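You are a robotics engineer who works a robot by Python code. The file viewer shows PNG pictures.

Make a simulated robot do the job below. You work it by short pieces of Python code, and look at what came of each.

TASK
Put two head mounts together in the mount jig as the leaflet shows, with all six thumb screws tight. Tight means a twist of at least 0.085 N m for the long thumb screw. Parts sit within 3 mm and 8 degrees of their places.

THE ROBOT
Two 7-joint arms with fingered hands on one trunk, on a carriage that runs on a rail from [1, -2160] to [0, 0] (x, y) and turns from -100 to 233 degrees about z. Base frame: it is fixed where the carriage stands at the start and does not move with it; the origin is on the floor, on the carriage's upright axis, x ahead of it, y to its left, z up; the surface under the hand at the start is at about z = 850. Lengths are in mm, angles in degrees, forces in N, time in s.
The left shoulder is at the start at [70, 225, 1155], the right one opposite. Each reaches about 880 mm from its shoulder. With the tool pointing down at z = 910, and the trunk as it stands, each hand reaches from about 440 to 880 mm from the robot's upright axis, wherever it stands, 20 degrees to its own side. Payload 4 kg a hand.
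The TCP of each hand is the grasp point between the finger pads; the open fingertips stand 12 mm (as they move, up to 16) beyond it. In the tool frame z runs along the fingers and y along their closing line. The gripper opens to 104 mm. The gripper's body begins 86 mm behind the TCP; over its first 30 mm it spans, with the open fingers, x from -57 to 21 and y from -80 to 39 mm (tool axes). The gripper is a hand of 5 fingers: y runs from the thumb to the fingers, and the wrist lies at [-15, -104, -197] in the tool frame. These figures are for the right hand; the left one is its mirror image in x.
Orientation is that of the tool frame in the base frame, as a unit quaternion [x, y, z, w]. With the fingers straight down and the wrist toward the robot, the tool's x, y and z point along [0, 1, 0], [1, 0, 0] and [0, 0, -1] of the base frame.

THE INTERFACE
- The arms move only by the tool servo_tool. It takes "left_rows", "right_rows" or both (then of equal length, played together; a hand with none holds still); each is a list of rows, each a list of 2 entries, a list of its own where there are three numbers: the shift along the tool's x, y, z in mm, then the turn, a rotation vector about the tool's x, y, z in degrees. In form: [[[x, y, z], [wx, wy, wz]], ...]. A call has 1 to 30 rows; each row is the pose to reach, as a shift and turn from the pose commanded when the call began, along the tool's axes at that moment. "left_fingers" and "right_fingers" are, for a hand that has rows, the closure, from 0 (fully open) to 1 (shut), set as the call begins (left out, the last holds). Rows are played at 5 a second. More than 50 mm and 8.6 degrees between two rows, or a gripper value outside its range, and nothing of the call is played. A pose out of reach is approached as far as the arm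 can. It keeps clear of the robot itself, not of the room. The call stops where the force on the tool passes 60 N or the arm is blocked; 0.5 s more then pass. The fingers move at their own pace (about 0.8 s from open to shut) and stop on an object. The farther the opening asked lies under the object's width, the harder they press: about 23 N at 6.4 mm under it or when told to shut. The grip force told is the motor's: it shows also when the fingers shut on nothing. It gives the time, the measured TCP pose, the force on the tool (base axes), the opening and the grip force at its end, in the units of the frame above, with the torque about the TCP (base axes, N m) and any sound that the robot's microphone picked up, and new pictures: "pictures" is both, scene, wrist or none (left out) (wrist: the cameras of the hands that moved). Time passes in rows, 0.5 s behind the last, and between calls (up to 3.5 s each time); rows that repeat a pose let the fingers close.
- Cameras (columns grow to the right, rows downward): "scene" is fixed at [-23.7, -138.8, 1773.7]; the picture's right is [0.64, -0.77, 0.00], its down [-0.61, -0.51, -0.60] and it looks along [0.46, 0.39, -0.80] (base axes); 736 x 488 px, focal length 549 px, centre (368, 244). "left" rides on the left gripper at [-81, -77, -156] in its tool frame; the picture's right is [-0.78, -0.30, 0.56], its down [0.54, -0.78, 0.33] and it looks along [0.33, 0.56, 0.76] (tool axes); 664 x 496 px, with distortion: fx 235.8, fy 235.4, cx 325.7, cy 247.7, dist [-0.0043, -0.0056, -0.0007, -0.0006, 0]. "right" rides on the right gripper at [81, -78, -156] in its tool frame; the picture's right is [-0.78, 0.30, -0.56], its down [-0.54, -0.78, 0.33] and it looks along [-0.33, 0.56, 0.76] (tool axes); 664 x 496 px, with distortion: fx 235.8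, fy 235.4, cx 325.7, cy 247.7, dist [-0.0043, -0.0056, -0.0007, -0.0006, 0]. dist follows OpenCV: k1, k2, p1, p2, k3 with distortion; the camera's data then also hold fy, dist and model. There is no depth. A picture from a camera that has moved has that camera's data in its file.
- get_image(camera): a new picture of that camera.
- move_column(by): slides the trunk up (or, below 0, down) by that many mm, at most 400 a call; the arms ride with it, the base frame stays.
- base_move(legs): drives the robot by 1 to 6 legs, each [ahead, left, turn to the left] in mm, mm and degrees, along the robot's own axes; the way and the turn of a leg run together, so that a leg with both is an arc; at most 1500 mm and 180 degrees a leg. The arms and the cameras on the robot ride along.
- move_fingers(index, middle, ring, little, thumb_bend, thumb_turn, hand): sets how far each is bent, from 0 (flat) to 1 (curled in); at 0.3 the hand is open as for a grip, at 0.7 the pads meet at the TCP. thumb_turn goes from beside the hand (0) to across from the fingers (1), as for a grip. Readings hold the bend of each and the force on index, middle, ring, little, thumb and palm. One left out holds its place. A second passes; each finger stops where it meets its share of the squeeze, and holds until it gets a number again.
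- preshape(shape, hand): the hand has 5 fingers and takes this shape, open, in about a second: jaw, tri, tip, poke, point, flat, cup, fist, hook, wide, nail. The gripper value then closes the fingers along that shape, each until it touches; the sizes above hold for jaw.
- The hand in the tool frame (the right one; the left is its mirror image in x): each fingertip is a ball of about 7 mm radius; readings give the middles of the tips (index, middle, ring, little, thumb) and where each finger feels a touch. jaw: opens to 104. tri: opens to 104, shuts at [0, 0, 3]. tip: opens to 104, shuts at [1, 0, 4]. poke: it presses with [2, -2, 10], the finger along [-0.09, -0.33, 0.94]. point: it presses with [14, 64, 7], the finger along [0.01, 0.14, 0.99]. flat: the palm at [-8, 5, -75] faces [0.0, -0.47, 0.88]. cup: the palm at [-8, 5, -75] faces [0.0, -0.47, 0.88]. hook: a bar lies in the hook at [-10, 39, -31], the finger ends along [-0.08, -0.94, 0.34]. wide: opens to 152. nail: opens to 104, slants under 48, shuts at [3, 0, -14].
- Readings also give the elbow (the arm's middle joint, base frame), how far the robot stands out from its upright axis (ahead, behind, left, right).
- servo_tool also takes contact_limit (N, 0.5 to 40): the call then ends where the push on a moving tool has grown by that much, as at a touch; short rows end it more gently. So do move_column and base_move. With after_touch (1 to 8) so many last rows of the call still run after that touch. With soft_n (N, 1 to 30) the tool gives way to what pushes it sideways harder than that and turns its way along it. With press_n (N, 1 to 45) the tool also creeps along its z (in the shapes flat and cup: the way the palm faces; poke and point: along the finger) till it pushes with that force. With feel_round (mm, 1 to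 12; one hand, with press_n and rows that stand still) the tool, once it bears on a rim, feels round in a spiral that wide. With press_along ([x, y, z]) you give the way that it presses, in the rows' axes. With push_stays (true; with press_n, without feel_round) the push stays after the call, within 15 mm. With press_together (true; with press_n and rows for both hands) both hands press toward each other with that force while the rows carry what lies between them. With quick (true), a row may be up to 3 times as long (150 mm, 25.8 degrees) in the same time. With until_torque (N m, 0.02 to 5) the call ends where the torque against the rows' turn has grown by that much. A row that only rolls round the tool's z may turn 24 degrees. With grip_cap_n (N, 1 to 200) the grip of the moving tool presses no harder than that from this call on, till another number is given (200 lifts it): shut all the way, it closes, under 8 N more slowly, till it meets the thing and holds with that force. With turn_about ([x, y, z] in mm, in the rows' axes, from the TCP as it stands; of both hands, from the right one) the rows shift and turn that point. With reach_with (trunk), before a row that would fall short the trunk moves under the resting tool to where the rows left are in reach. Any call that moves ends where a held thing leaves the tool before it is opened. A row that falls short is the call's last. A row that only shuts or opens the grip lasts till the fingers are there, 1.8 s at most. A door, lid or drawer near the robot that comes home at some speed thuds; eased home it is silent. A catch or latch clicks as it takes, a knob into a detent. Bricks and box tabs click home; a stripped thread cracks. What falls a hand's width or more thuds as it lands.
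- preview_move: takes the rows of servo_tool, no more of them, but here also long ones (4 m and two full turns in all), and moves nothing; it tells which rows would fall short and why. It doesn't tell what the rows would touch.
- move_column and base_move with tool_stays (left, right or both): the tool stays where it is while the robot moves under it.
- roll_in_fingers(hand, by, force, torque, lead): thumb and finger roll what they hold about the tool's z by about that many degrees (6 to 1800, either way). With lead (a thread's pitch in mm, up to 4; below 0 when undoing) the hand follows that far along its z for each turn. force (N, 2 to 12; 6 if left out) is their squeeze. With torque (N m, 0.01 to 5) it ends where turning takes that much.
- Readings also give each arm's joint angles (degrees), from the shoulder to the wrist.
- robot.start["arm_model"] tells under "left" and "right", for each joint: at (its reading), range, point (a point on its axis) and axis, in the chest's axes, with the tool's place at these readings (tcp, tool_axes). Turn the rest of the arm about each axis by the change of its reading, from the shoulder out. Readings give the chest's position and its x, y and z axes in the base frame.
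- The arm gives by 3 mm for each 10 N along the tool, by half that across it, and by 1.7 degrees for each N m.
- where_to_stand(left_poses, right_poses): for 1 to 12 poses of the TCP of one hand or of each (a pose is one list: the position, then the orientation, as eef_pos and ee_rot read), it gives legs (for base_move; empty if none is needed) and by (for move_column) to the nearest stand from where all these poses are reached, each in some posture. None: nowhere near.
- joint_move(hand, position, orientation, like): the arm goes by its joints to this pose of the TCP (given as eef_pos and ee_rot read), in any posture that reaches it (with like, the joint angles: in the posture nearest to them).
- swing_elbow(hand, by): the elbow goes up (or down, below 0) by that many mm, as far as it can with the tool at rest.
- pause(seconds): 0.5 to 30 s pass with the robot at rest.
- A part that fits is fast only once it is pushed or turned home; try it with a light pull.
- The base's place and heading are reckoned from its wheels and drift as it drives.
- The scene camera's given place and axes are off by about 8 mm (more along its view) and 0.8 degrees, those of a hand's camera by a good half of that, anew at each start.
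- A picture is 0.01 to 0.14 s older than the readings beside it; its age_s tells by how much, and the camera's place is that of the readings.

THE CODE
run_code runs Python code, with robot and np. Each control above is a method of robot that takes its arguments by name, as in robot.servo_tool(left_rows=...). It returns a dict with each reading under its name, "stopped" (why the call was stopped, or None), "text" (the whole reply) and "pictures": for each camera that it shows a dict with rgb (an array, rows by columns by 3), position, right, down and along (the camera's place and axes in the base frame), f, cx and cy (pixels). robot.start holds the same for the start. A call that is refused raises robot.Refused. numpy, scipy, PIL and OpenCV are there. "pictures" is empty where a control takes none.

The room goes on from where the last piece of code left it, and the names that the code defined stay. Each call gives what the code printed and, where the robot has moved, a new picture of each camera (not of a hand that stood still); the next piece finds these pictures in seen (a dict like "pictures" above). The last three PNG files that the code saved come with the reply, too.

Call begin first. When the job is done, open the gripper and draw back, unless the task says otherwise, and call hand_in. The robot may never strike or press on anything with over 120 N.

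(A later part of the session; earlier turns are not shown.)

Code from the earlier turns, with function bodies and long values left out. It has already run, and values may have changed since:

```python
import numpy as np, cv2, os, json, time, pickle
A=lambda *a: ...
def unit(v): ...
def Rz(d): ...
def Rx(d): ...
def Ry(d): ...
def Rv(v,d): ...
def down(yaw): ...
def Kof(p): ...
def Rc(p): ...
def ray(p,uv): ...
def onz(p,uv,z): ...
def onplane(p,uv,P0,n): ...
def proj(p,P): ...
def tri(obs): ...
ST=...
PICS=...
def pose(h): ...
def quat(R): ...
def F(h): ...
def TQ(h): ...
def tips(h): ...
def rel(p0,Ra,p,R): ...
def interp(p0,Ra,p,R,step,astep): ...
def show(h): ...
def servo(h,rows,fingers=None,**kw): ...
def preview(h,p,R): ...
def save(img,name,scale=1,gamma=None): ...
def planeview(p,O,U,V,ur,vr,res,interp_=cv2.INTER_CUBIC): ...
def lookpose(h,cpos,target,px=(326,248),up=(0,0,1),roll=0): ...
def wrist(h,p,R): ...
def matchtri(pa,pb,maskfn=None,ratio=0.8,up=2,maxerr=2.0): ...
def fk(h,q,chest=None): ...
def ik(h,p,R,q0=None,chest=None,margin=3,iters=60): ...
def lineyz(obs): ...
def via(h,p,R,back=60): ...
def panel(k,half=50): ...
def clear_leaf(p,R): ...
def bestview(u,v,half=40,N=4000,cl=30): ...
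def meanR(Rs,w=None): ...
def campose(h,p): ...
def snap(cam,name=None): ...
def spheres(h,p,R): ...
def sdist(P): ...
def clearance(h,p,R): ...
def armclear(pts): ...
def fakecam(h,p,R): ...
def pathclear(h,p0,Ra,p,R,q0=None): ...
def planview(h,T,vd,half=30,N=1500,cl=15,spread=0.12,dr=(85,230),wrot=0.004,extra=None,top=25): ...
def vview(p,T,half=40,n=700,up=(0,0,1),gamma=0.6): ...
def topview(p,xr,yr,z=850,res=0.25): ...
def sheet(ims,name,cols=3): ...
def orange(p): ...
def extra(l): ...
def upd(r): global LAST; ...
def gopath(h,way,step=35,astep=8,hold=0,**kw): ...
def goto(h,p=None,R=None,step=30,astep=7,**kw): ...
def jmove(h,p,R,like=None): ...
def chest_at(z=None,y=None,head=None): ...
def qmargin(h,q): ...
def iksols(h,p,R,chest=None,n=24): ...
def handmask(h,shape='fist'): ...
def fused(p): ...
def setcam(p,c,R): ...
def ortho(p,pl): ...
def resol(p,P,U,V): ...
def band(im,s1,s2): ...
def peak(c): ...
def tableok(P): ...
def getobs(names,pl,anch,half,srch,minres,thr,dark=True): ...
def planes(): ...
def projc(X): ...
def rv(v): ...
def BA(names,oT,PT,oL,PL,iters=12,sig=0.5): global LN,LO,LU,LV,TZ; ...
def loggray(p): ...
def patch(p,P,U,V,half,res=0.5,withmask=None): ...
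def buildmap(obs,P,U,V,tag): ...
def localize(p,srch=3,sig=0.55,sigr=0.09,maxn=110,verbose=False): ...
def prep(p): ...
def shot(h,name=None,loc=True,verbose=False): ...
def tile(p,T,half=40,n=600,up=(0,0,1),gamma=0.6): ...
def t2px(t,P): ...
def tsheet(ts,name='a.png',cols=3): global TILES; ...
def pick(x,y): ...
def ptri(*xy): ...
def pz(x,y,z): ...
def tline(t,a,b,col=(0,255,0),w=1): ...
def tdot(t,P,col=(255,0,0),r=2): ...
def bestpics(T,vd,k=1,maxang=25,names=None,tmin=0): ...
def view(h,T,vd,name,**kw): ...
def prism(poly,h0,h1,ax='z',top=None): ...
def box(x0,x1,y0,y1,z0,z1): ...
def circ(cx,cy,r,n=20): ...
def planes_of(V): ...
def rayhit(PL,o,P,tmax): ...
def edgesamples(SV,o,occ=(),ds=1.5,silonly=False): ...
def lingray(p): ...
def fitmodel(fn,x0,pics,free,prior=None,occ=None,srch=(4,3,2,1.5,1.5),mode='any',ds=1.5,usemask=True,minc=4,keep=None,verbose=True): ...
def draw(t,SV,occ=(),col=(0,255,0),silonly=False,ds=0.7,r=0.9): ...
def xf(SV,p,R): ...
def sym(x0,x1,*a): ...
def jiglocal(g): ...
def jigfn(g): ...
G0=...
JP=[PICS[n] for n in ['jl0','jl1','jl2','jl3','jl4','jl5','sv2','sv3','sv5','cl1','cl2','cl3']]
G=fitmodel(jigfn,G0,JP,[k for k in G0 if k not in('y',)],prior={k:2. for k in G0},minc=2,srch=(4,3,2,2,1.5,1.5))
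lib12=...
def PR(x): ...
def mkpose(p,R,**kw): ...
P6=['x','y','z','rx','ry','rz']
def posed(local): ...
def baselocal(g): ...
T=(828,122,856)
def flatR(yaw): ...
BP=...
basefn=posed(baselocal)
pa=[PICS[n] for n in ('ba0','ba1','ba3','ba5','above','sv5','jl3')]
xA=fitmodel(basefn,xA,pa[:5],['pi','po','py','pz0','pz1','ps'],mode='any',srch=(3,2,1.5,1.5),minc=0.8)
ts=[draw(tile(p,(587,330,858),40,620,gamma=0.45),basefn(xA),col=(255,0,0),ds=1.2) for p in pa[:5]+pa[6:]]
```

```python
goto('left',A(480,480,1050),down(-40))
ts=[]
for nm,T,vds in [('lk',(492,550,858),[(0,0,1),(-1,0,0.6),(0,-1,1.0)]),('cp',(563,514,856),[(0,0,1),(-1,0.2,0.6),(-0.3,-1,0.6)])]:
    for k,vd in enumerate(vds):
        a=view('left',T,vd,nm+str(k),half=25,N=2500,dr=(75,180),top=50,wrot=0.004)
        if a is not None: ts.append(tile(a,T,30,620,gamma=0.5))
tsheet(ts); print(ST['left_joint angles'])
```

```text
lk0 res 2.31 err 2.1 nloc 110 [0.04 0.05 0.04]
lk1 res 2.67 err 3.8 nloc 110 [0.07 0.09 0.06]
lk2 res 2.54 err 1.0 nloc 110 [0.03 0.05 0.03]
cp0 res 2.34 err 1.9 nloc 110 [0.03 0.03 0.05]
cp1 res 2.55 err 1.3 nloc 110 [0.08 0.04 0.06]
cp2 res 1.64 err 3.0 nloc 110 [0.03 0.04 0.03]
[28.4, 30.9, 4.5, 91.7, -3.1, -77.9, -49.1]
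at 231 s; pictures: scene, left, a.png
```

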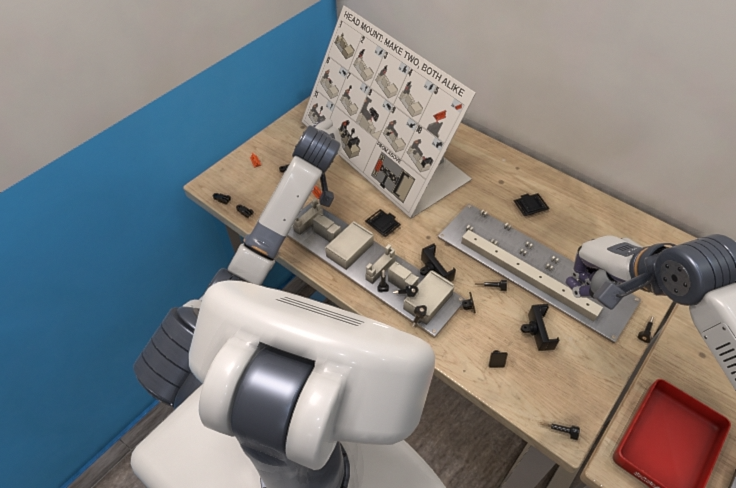

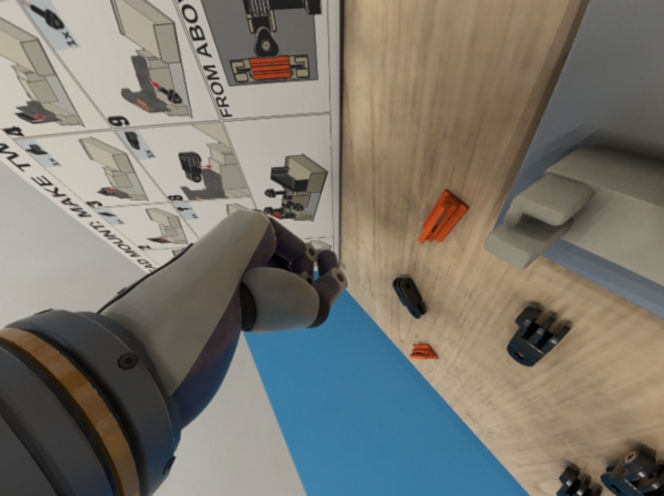

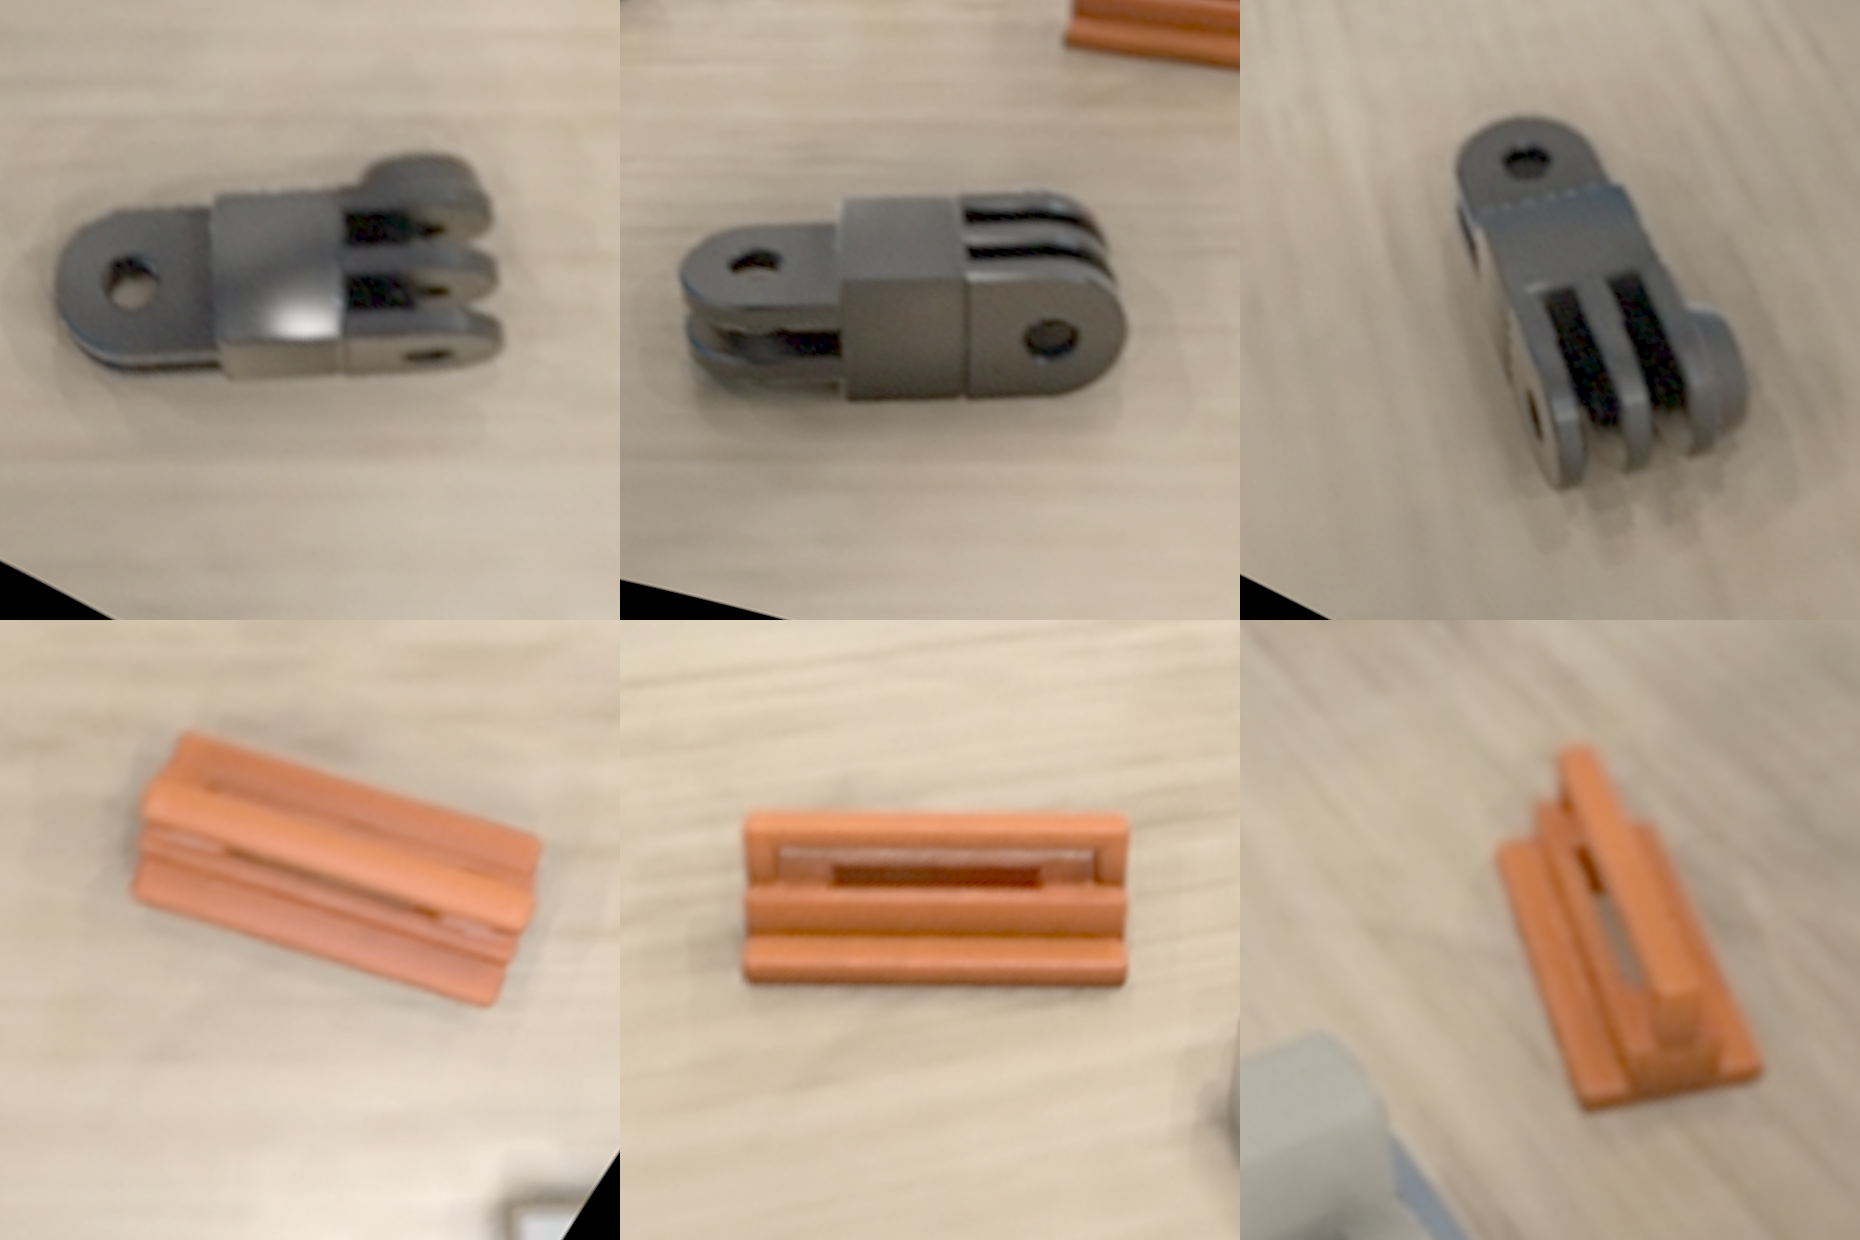

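```python
print('hole2',ptri((131,283),(755,262),(1525,159)),'hole3',ptri((428,355),(1052,338)),'capA',ptri((135,890),(746,975),(1498,852)),'capB',ptri((490,1003),(1124,975),(1585,1100)),'top',ptri((150,798),(748,822),(1575,750)))
lib13=r'''
def Dshape(c,r,back,sgn=1,n=11):
    a=np.linspace(-np.pi/2,np.pi/2,n); return np.r_[np.c_[r*np.sin(a),c+sgn*r*np.cos(a)],[[r,back],[-r,back]]]   # (across, along)
def linklocal(g):
    S=[box(-g['bx'],g['bx'],-g['by'],g['by'],-g['bz'],g['bz'])]
    D=Dshape(g['c'],g['r'],g['by']); S+=[prism(D,g['i2'],g['o2']),prism(D,-g['o2'],-g['i2'])]
    D=Dshape(-g['c'],g['r'],-g['by'],-1)[:,::-1]; S+=[prism(D,a,b,'x') for a,b in((-g['bx'],-g['i3']),(-g['m3'],g['m3']),(g['i3'],g['bx']))]
    S+=[prism(circ(-g['c'],0,g['br'],16),g['bx'],g['bo'],'x')]
    return S
def caplocal(g):
    L=g['L']; return [box(-L,L,-g['w0'],g['w1'],0,g['h0']),box(-L,L,-g['w2'],g['w2'],g['h0'],g['h1']),box(-L,L,-g['w3'],g['w3'],g['h2'],g['h3'])]+sym(L-g['e'],L,-g['w3'],g['w3'],g['h1'],g['h2'])
def padlocal(g):
    return [box(-g['w'],g['w'],0,g['t'],0,g['h']),box(-g['bw'],g['bw'],g['t'],g['bt'],g['b0'],g['b1'])]
def forklocal(g):   # origin: bottom of the plate's back face; prongs toward -Y
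    S=[box(-g['w'],g['w'],-g['t'],0,0,g['h'])]; D=Dshape(-g['c'],g['r'],-g['t'],-1); z=g['zc']
    S+=[prism(D,z+a,z+b) for a,b in((-g['bx'],-g['i3']),(-g['m3'],g['m3']),(g['i3'],g['bx']))]+[prism(circ(0,-g['c'],g['br'],16),z-g['bo'],z-g['bx'])]
    return S
def knobpoly(R,r,ph=0,n=7):
    out=[]
    for k in range(3):
        a0=np.radians(ph+120*k); a=a0+np.radians(np.linspace(-60,60,n)); out.append(np.c_[(R-r)*np.cos(a0)+r*np.cos(a),(R-r)*np.sin(a0)+r*np.sin(a)])
    return np.concatenate(out)
def screwlocal(g):  # origin: shoulder; +Z toward the knob
    return [prism(knobpoly(g['kR'],g['kr'],g['ph']),g['l1'],g['l2']),prism(circ(0,0,g['r1'],16),0,g['l1']),prism(circ(0,0,g['r0'],12),-g['l0'],0)]
def clamplocal(g):  # origin: back face, bottom, middle; prongs toward +Y
    w,h=g['w'],g['h']; z=g['zc']
    S=[box(-w,w,-g['t'],0,0,h)]+sym(g['ji'],w,-g['jl'],-g['t'],0,h)+sym(g['li'],g['ji'],-g['jl'],-g['jl']+g['lt'],0,h)
    S+=[prism(circ(0,z,g['r1']),0,g['d1'],'y'),prism(circ(0,z,g['r2']),g['d1'],g['d2'],'y')]
    D=Dshape(g['c'],g['r'],g['d2']); S+=[prism(D,z+g['i2'],z+g['o2']),prism(D,z-g['o2'],z-g['i2'])]
    return S
linkfn,capfn,padfn,forkfn,screwfn,clampfn=[posed(f) for f in(linklocal,caplocal,padlocal,forklocal,screwlocal,clamplocal)]
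def dims(x): return {k:v for k,v in x.items() if k not in P6+['R','_sd','_med','_n']}
def over(fn,x,pics,half=35,n=620,T=None,gamma=0.5,occ=None,**kw):
    SV=fn(x); W=np.concatenate(SV); T=(W.max(0)+W.min(0))/2 if T is None else T
    return [draw(tile(p,T,half,n,gamma=gamma),SV,col=(255,0,0) if fn is not capfn else (0,0,255),ds=1.2,occ=(occ(p) if callable(occ) else (occ or ())),**kw) for p in pics]
'''
open('/workdir/lib13.py','w').write(lib13); exec(lib13)
h2=ptri((131,283),(755,262),(1525,159))[0]; h3=ptri((428,355),(1052,338))[0]
LK=dict(bx=7.9,by=6,bz=7.5,c=14,r=7.5,i2=1.7,o2=4.7,i3=4.9,m3=1.5,br=6,bo=11.9)
pl=[PICS[n] for n in('lk0','lk1','lk2','sv0','sv1','cp2')]
xL=mkpose(A(h2[0]+1.4,h2[1]-14,857.5),Rz(6),**LK)
xL=fitmodel(linkfn,xL,pl,P6+['bx','bz','c','r','o2','br','bo'],mode='dark',srch=(6,4,3,2,1.5,1.5),ds=1,prior={k:1 for k in LK})
xL=fitmodel(linkfn,xL,pl[:3],['by','i2','i3','m3'],mode='any',srch=(2,1.5,1.5),ds=1,prior={k:1 for k in LK},minc=2)
a=ptri((135,890),(746,975),(1498,852))[0]; b=ptri((490,1003),(1124,975),(1585,1100))[0]; ux=unit((b-a)*A(1,1,0)); Rk=np.array([ux,np.cross([0,0,1],ux),[0,0,1]]).T
CP=dict(L=19,w0=9,w1=9,h0=2,w2=4.5,h1=7,w3=2,h2=12,h3=14,e=3)
pc=[PICS[n] for n in('cp0','cp1','cp2','sv0','sv1','jl1','jl2')]
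xC=mkpose((a+b)/2*A(1,1,0)+A(0,0,850)+9*Rk[:,1],Rk,**CP)
xC=fitmodel(capfn,xC,pc,['x','y','rz','L','w0','w1','h0','h1','w3','h3'],mode='orange',srch=(6,4,3,2,1.5,1.5),ds=1,prior={k:2 for k in CP})
xC=fitmodel(capfn,xC,pc[:3],['w2','h1','h2','e','h0'],mode='any',srch=(2,1.5,1.5),ds=1,prior={k:1 for k in CP},minc=2)
tsheet(over(linkfn,xL,pl[:3],28)+over(capfn,xC,pc[:3],28))
```

```text
hole2 (array([493.56, 566.86, 862.32]), [0.6, 0.4, 0.2]) hole3 (array([487.48, 538.57, 858.03]), [0.2, 0.2]) capA (array([567.23, 531.58, 851.45]), [0.4, 0.3, 0.3]) capB (array([556.11, 496.36, 851.94]), [0.2, 0.4, 0.3]) top (array([574.8 , 528.9 , 863.84]), [0.3, 0.4, 0.1])
x=494.45(0.02) y=552.82(0.02) z=857.67(0.04) rx=0.00(0.19) ry=-0.73(0.16) rz=-3.14(0.07) bx=7.48(0.02) bz=7.01(0.05) c=14.00(0.03) r=7.32(0.03) o2=4.19(0.09) br=5.63(0.06) bo=11.12(0.04) | n 852 med 0.24
by=6.18(0.03) i2=1.84(0.06) i3=4.97(0.03) m3=1.31(0.03) | n 878 med 0.32
x=569.79(0.05) y=511.36(0.02) rz=0.35(0.10) L=18.69(0.02) w0=8.60(0.06) w1=8.38(0.07) h0=2.95(0.14) h1=12.48(0.05) w3=1.78(0.10) h3=14.01(0.08) | n 748 med 0.19
w2=4.01(0.03) h1=11.70(0.06) h2=10.86(0.45) e=3.00(1.00) h0=2.65(0.04) | n 909 med 0.40
at 231 s; pictures: a.png
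```

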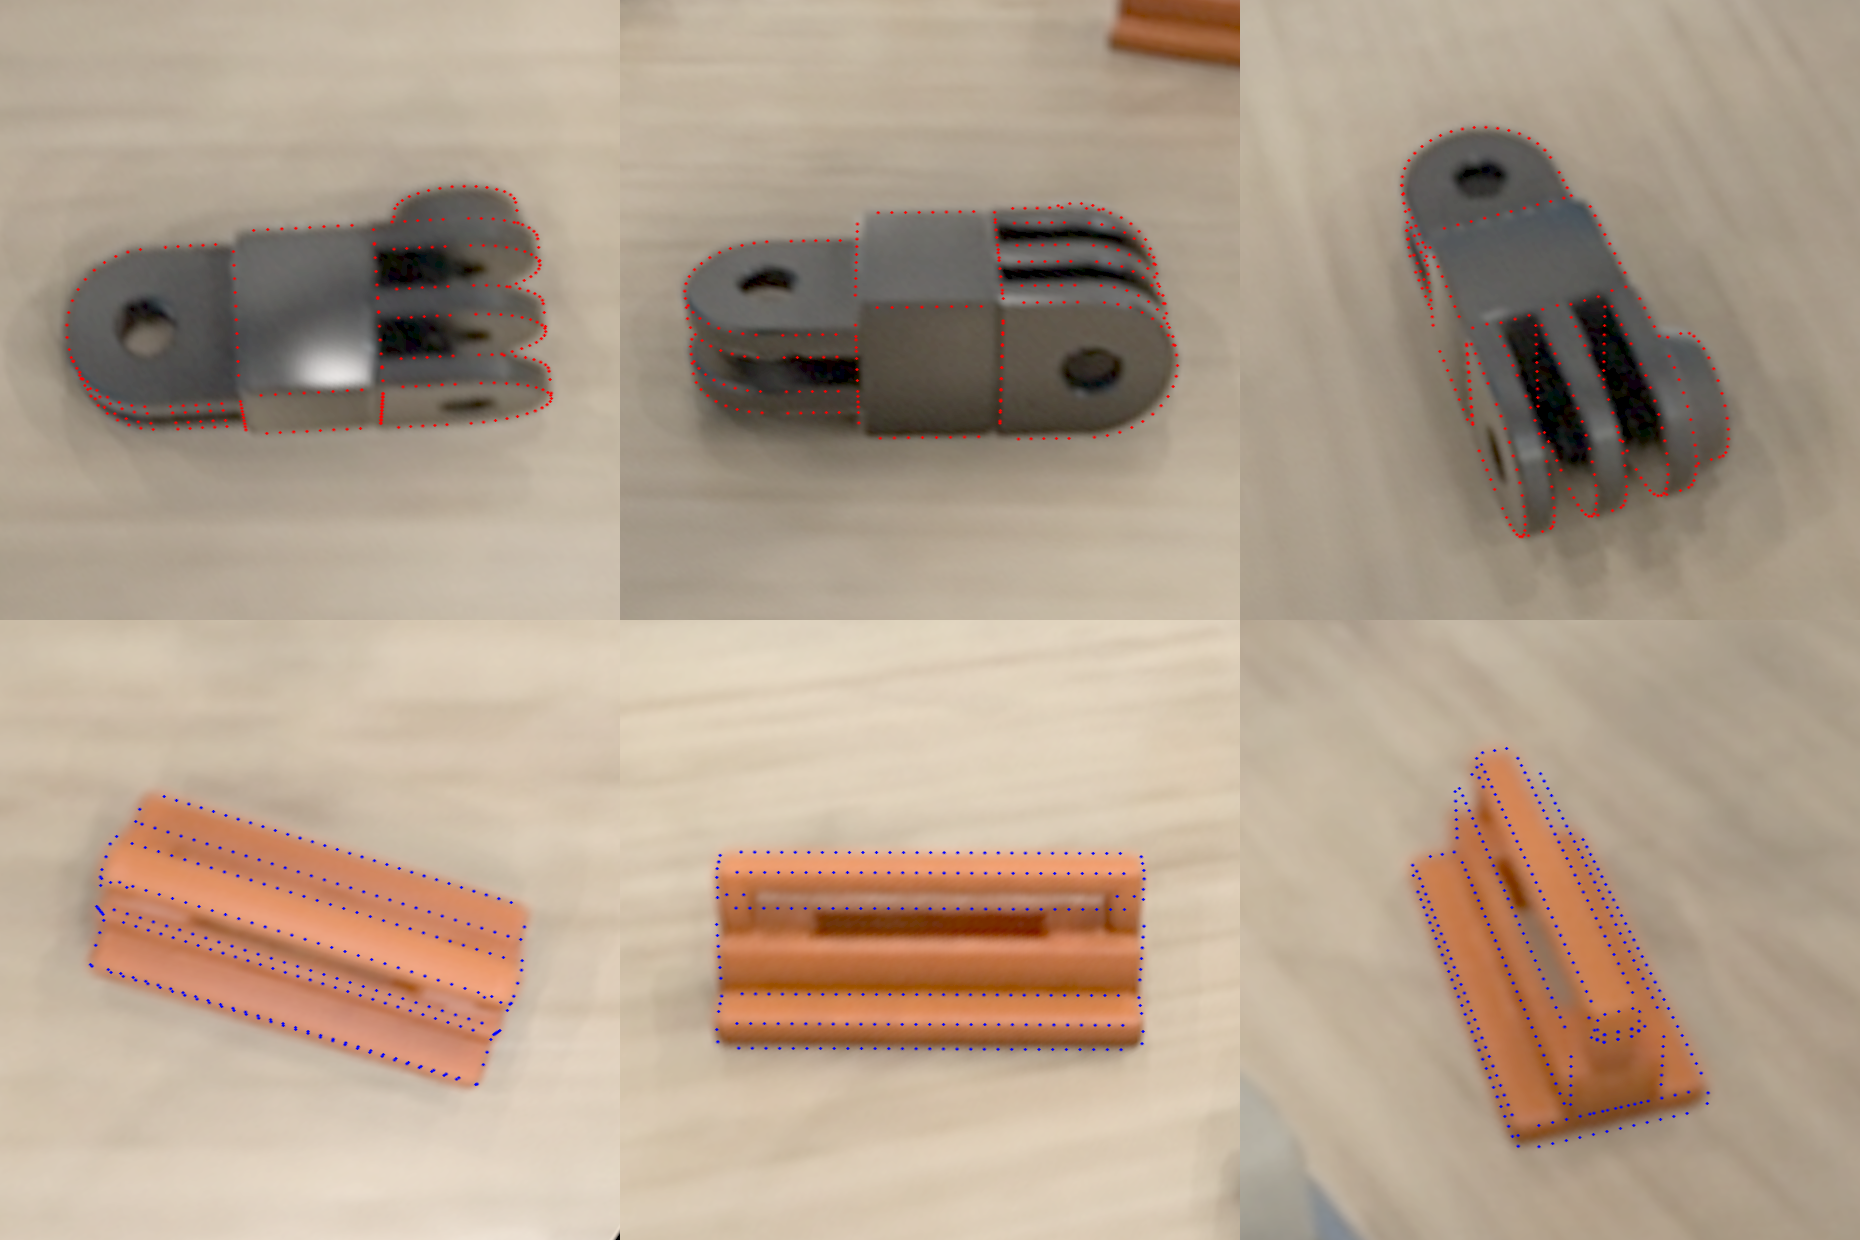

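```python
LK=dims(xL); LK.update(bz=7.2,o2=4.4); CP=dims(xC); CP.update(h1=7.6,h2=11.7,h0=2.6,w0=8.5,w1=8.5); BP=dims(xA)
G=fitmodel(jigfn,G,JP,['sl','y']+['by0','by1','ty1','sy0','dy0','dy1','wy0','wy1','fy','cy0','cy1'],prior={k:2. for k in G0},minc=2,srch=(1.5,1.5))
G2=dict(G); G2['y']=G['y']-195
JP2=[PICS[n] for n in ['sr0','sr1','sr2','sr3','sw2','cl3','cl4','cr6','cr5']]
G2=fitmodel(jigfn,G2,JP2,['x','y','yaw'],minc=2,srch=(12,8,5,3,2,1.5))
ts=[draw(tile(PICS['sr0'],(485,200,890),70,465),jigfn(G2),col=(255,0,0),ds=2)]
for T,half,ns in [((705,-90,880),60,['su0','su1','sw3']),((533,52,862),30,['sx2','sx3','sr0','sx5']),((443,-36,862),30,['su3','sx4','su2','sw3']),((555,-55,865),55,['su2','sx2','sw3','su0'])]:
    ts+=[tile(PICS[n],T,half,465) for n in ns]
tsheet(ts,cols=4)
```

```text
sl=2.68(0.02) y=455.26(0.02) by0=-8.17(0.03) by1=10.42(0.03) ty1=9.12(0.04) sy0=-6.97(0.03) dy0=-26.30(0.03) dy1=-66.17(0.03) wy0=-81.13(0.03) wy1=-83.79(0.03) fy=-35.87(0.08) cy0=-89.49(0.02) cy1=-145.27(0.03) | n 10341 med 0.31
x=485.01(0.01) y=255.31(0.01) yaw=0.04(0.01) | n 9608 med 0.33
at 231 s; pictures: a.png
```

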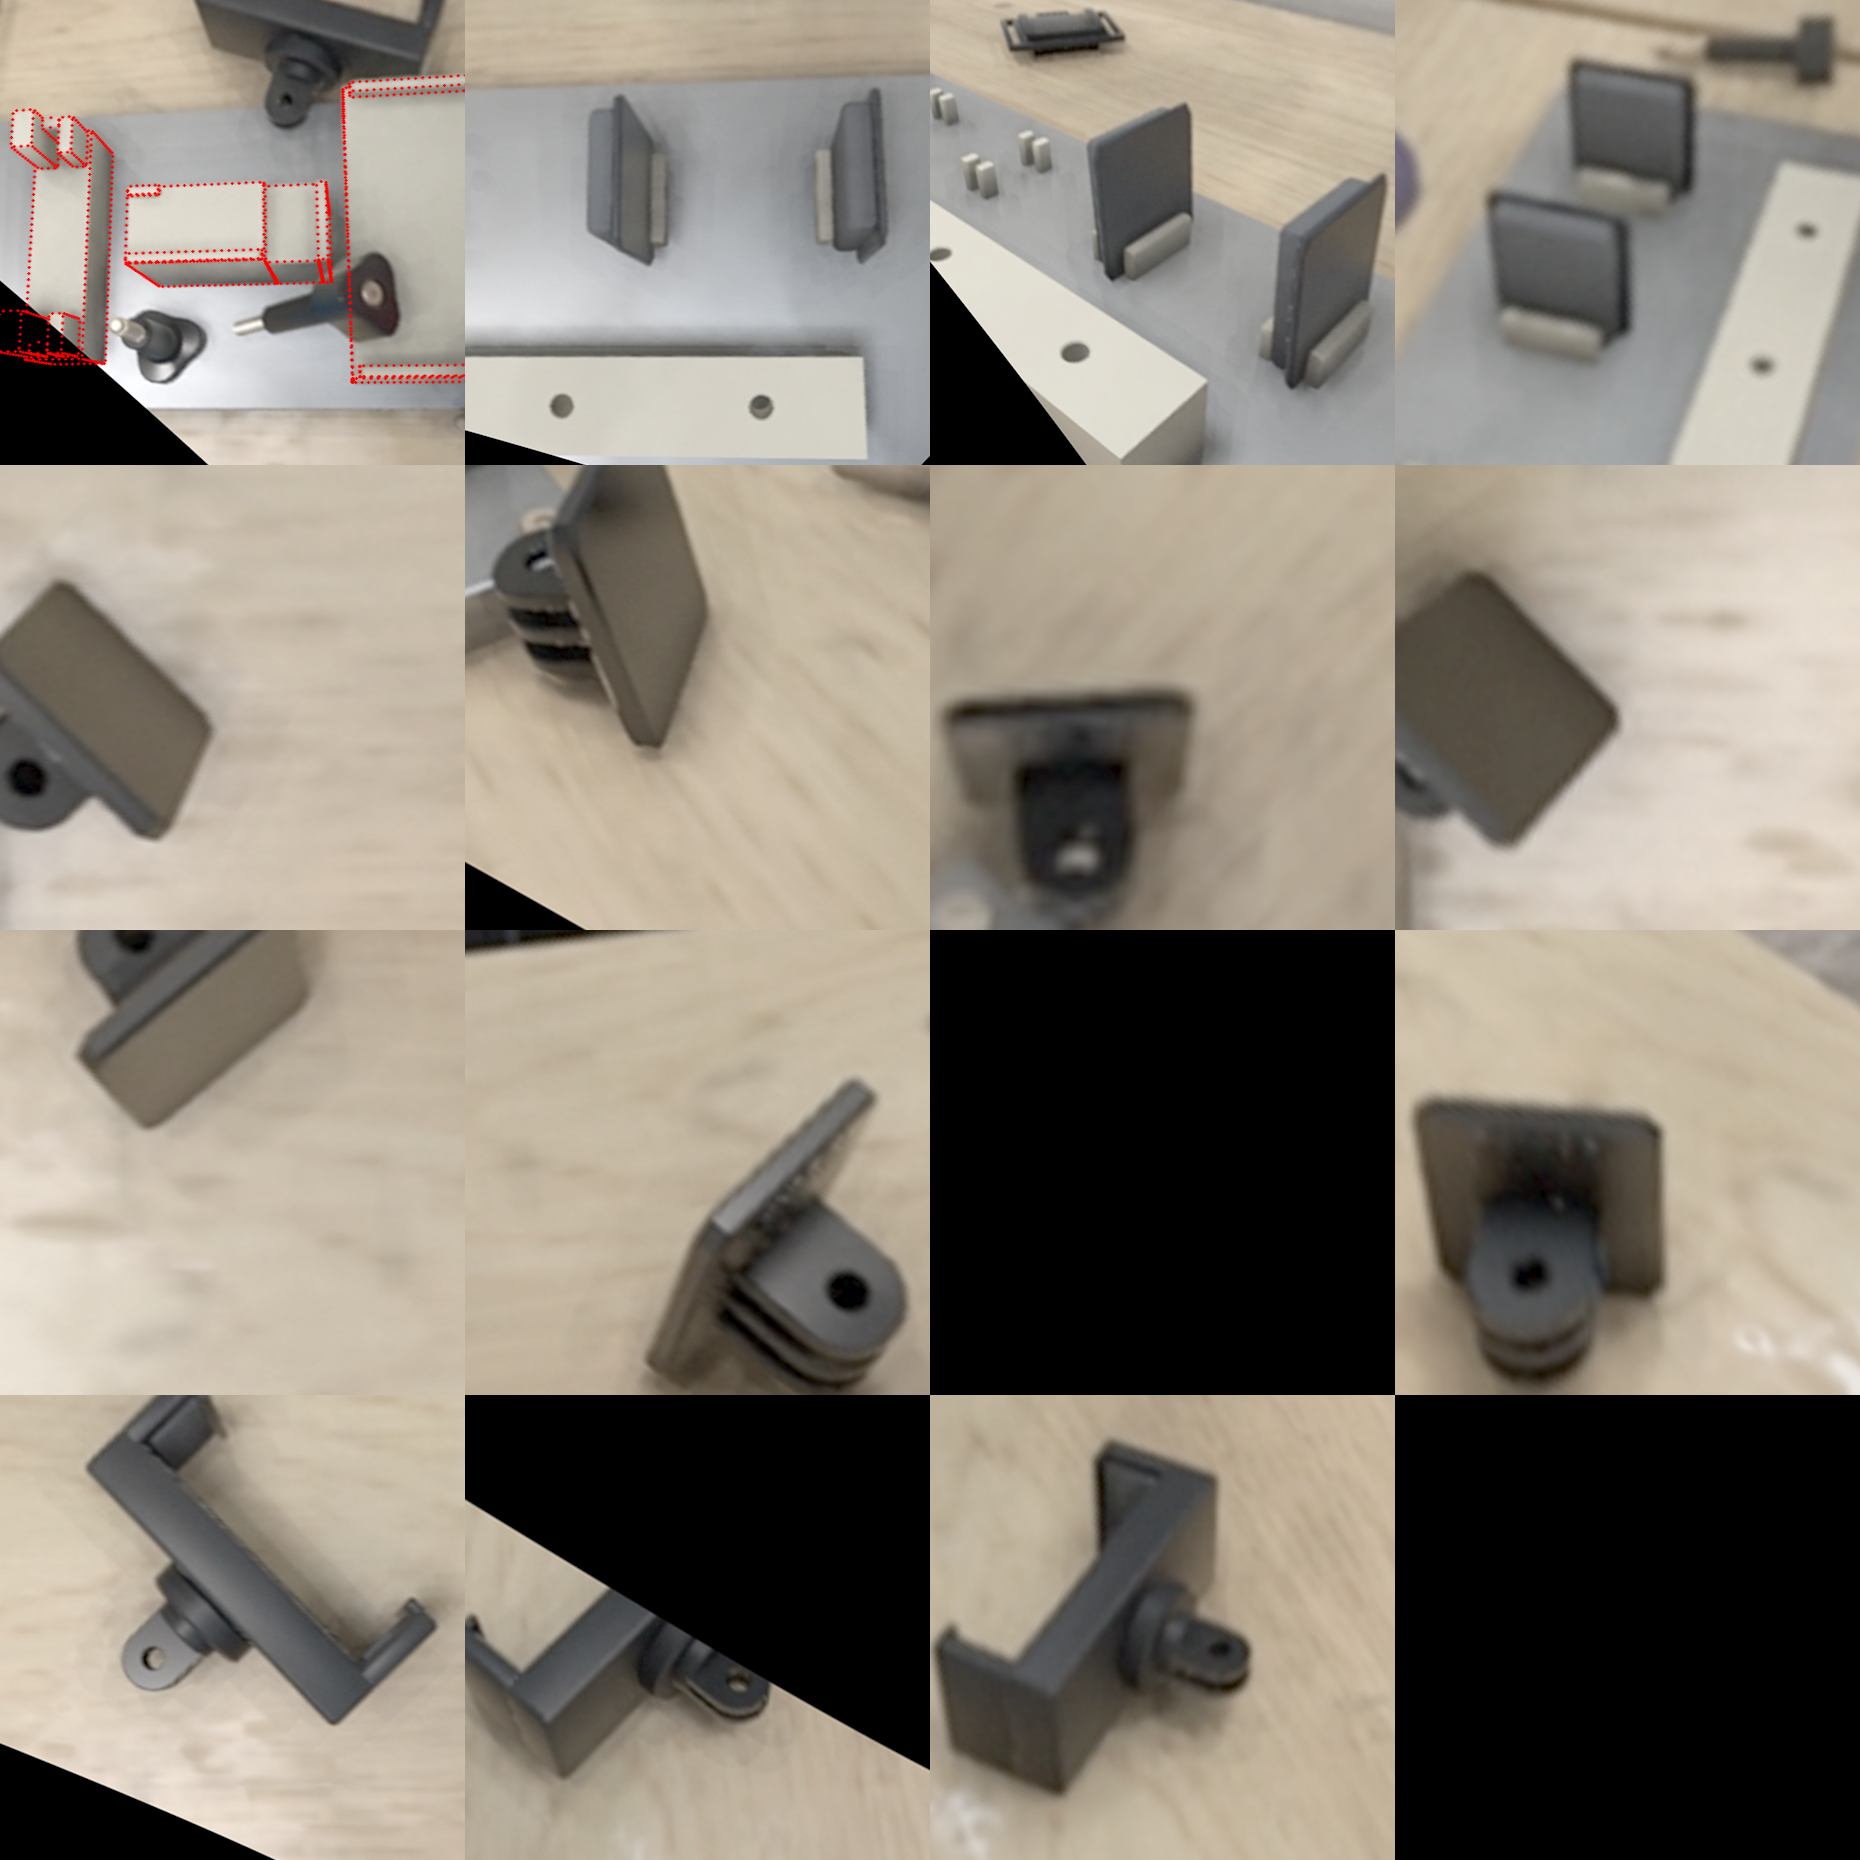

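```python
pts=dict(pad1Ft=[(620,95),(1186,104),(1492,194)],pad1Nt=[(612,228),(1090,143),(1628,205)],pad1Nb=[(651,264),(1112,279)],pad2Ft=[(877,90),(1382,174),(1573,62)],pad2Nt=[(874,228),(1283,230),(1694,78)],
 hole5=[(561,405),(940,254),(1762,365)],hole6=[(761,406),(1075,351),(1806,230)],
 f1hole=[(27,777),(540,558),(1078,852)],f1topR=[(160,835),(560,535),(1188,700),(1505,845)],f1botR=[(211,730),(655,745),(1617,720)],f1botL=[(62,581),(706,610),(1475,573)],
 f2hole=[(133,936),(848,1291),(1529,1273)],f2t1=[(82,1052),(862,1085),(1657,1122)],f2t2=[(718,1222),(1420,1105)],
 clBackR=[(333,1723),(545,1722),(1057,1688)],clBackL=[(87,1467),(1217,1477)],clHole=[(153,1658),(738,1681),(1219,1649)],clJawR=[(436,1622),(937,1640)],clBot=[(563,1777),(1061,1792)])
TP={}
for n,q in pts.items(): TP[n],e=ptri(*q); print(n,TP[n],e)
```

```text
pad1Ft [734.5  -72.53 900.16] [1.3, 0.9, 0.6]
pad1Nt [700.1  -72.63 903.14] [5.7, 5.2, 0.9]
pad1Nb [699.49 -75.23 859.92] [0.7, 0.8]
pad2Ft [ 734.25 -132.23  900.43] [1.1, 1.0, 0.5]
pad2Nt [ 699.78 -129.58  902.7 ] [5.0, 4.3, 0.6]
hole5 [661.36 -55.4  879.71] [0.5, 0.4, 0.2]
hole6 [ 661.49 -105.38  879.83] [0.7, 0.6, 0.1]
f1hole [523.83  78.24 869.4 ] [0.6, 0.8, 0.4]
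f1topR [520.5   61.79 887.75] [0.8, 0.4, 0.2, 0.7]
f1botR [527.64  54.68 852.84] [0.6, 0.6, 0.5]
f1botL [547.29  74.34 851.73] [0.1, 0.6, 0.6]
f2hole [471.09 -23.45 870.04] [0.1, 0.3, 0.2]
f2t1 [455.34 -18.58 887.65] [1.2, 1.3, 1.0]
f2t2 [473.11 -39.23 888.71] [1.3, 0.8]
clBackR [568.34 -65.59 833.17] [72.4, 51.4, 10.2]
clBackL [565.55 -33.61 935.22] [35.2, 18.6]
clHole [547.53 -37.37 873.02] [0.5, 0.6, 0.3]
clJawR [ 580.62 -111.27  813.17] [33.5, 16.7]
clBot [589.   -24.67 853.63] [0.0, 0.0]
at 231 s; pictures: none, as the robot has not moved
```

```python
cA=ptri((87,1467),(545,1722),(1057,1688)); cB=ptri((333,1723),(1217,1477)); cJ=ptri((436,1622),(1110,1442)); print(cA,cB,cJ)
def frameXZ(xdir,zdir):
    z=unit(zdir); x=unit(A(xdir)-z*(z@A(xdir))); return np.array([x,np.cross(z,x),z]).T
Rk=frameXZ(cA[0]-cB[0],(0,0,1)); print(Rk[:,1],(TP['clHole']-(cA[0]+cB[0])/2)@Rk)
CL=dict(w=37.5,h=37,t=11,ji=33.5,jl=29,li=31,lt=1.5,zc=18.7,r1=13,d1=5,r2=9,d2=10,c=20.5,r=7.3,i2=1.8,o2=4.4)
xK=mkpose((cA[0]+cB[0])/2*A(1,1,0)+A(0,0,850),Rk,**CL)
pk=[PICS[n] for n in('su2','sw3','sx2','cr7','cl6','su3')]
xK=fitmodel(clampfn,xK,pk,['x','y','rz','w','h','t','ji','jl','li','zc','r1','d1','r2','d2','c'],mode='dark',srch=(6,4,3,2,1.5,1.5),ds=1,prior={k:2 for k in CL})
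PD=dict(w=18.5,t=1.5,h=43,bw=15.5,bt=7,b0=1.5,b1=41.5)
xP=mkpose(A(717,-73.5,858),np.eye(3),**PD); pp=[PICS[n] for n in('su0','su1','sw3','cl6')]
xP=fitmodel(padfn,xP,pp,P6+['w','t','h','bw','bt','b1'],mode='dark',srch=(6,4,3,2,1.5,1.5),ds=1,prior=dict({k:1.5 for k in PD},z=0.5),keep=lambda p,P,x:(P[:,2]>869)|(abs(P[:,0]-717)>14))
FK=dict(w=15,t=3,h=38,c=13,r=7.3,zc=17,bx=7.5,i3=4.95,m3=1.35,br=5.6,bo=11.1)
Rk=frameXZ(TP['f1botR']-TP['f1botL'],TP['f1topR']-TP['f1botR']); 
if Rk[:,1]@(TP['f1hole']-TP['f1botR'])>0: Rk=Rk@Rz(180)
xF=mkpose((TP['f1botR']+TP['f1botL'])/2-A(0,0,1),Rk,**FK); pf=[PICS[n] for n in('sx2','sx3','sr0','sx5','sw3','sr3')]
xF=fitmodel(forkfn,xF,pf,P6+['w','t','h','c','zc'],mode='dark',srch=(6,4,3,2,1.5,1.5),ds=1,prior={k:2 for k in FK}); print(PR(xF))
tsheet(over(clampfn,xK,pk[:3],50,465)+over(padfn,xP,pp[:3],30,465)+over(forkfn,xF,pf[:2]+pf[4:],28,465),cols=5)
```

```text
(array([588.55, -25.39, 887.96]), [1.1, 1.2, 0.9]) (array([533.62, -78.6 , 886.54]), [0.6, 0.3]) (array([554.32, -99.87, 886.09]), [1.3, 0.6])
[-0.7   0.72  0.  ] [  0.44  19.94 -14.23]
x=561.14(0.03) y=-51.64(0.03) rz=-0.24(0.04) w=38.87(0.03) h=36.88(0.08) t=12.21(0.06) ji=33.79(0.07) jl=30.13(0.06) li=30.72(0.04) zc=19.59(0.11) r1=13.73(0.08) d1=7.16(0.08) r2=9.81(1.10) d2=7.84(0.29) c=19.75(0.06) | n 1482 med 0.17
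x=717.61(0.07) y=-74.83(0.12) z=858.23(0.21) rx=-2.68(0.18) ry=-0.11(0.15) rz=-0.64(0.18) w=18.51(0.10) t=1.37(0.25) h=42.90(0.30) bw=14.94(0.07) bt=7.67(0.13) b1=40.86(0.22) | n 522 med 0.14
x=538.23(0.04) y=63.93(0.04) z=851.42(0.15) rx=0.92(0.12) ry=0.92(0.11) rz=-0.71(0.11) w=14.65(0.03) t=3.32(0.08) h=37.84(0.20) c=14.68(0.06) zc=15.28(0.15) | n 824 med 0.17
(array([538.23,  63.93, 851.42]), array([[-0.71,  0.68, -0.18],
       [-0.71, -0.68,  0.18],
       [ 0.  ,  0.26,  0.97]]))
at 231 s; pictures: none, as the robot has not moved
```

```python
tsheet(over(clampfn,xK,pk[:3],50,465)+over(padfn,xP,pp[:3],30,465)+over(forkfn,xF,pf[:2]+pf[4:],28,465),cols=4)
tsheet([tile(PICS[n],T,half,465) for T,half,ns in [((450,175,890),65,['sr0','sr1','sr2','sw2']),((440,215,895),45,['sr0','sr1','sr2','sr3'])] for n in ns],'b.png',cols=4)
```

```text
at 231 s; pictures: a.png, b.png
```

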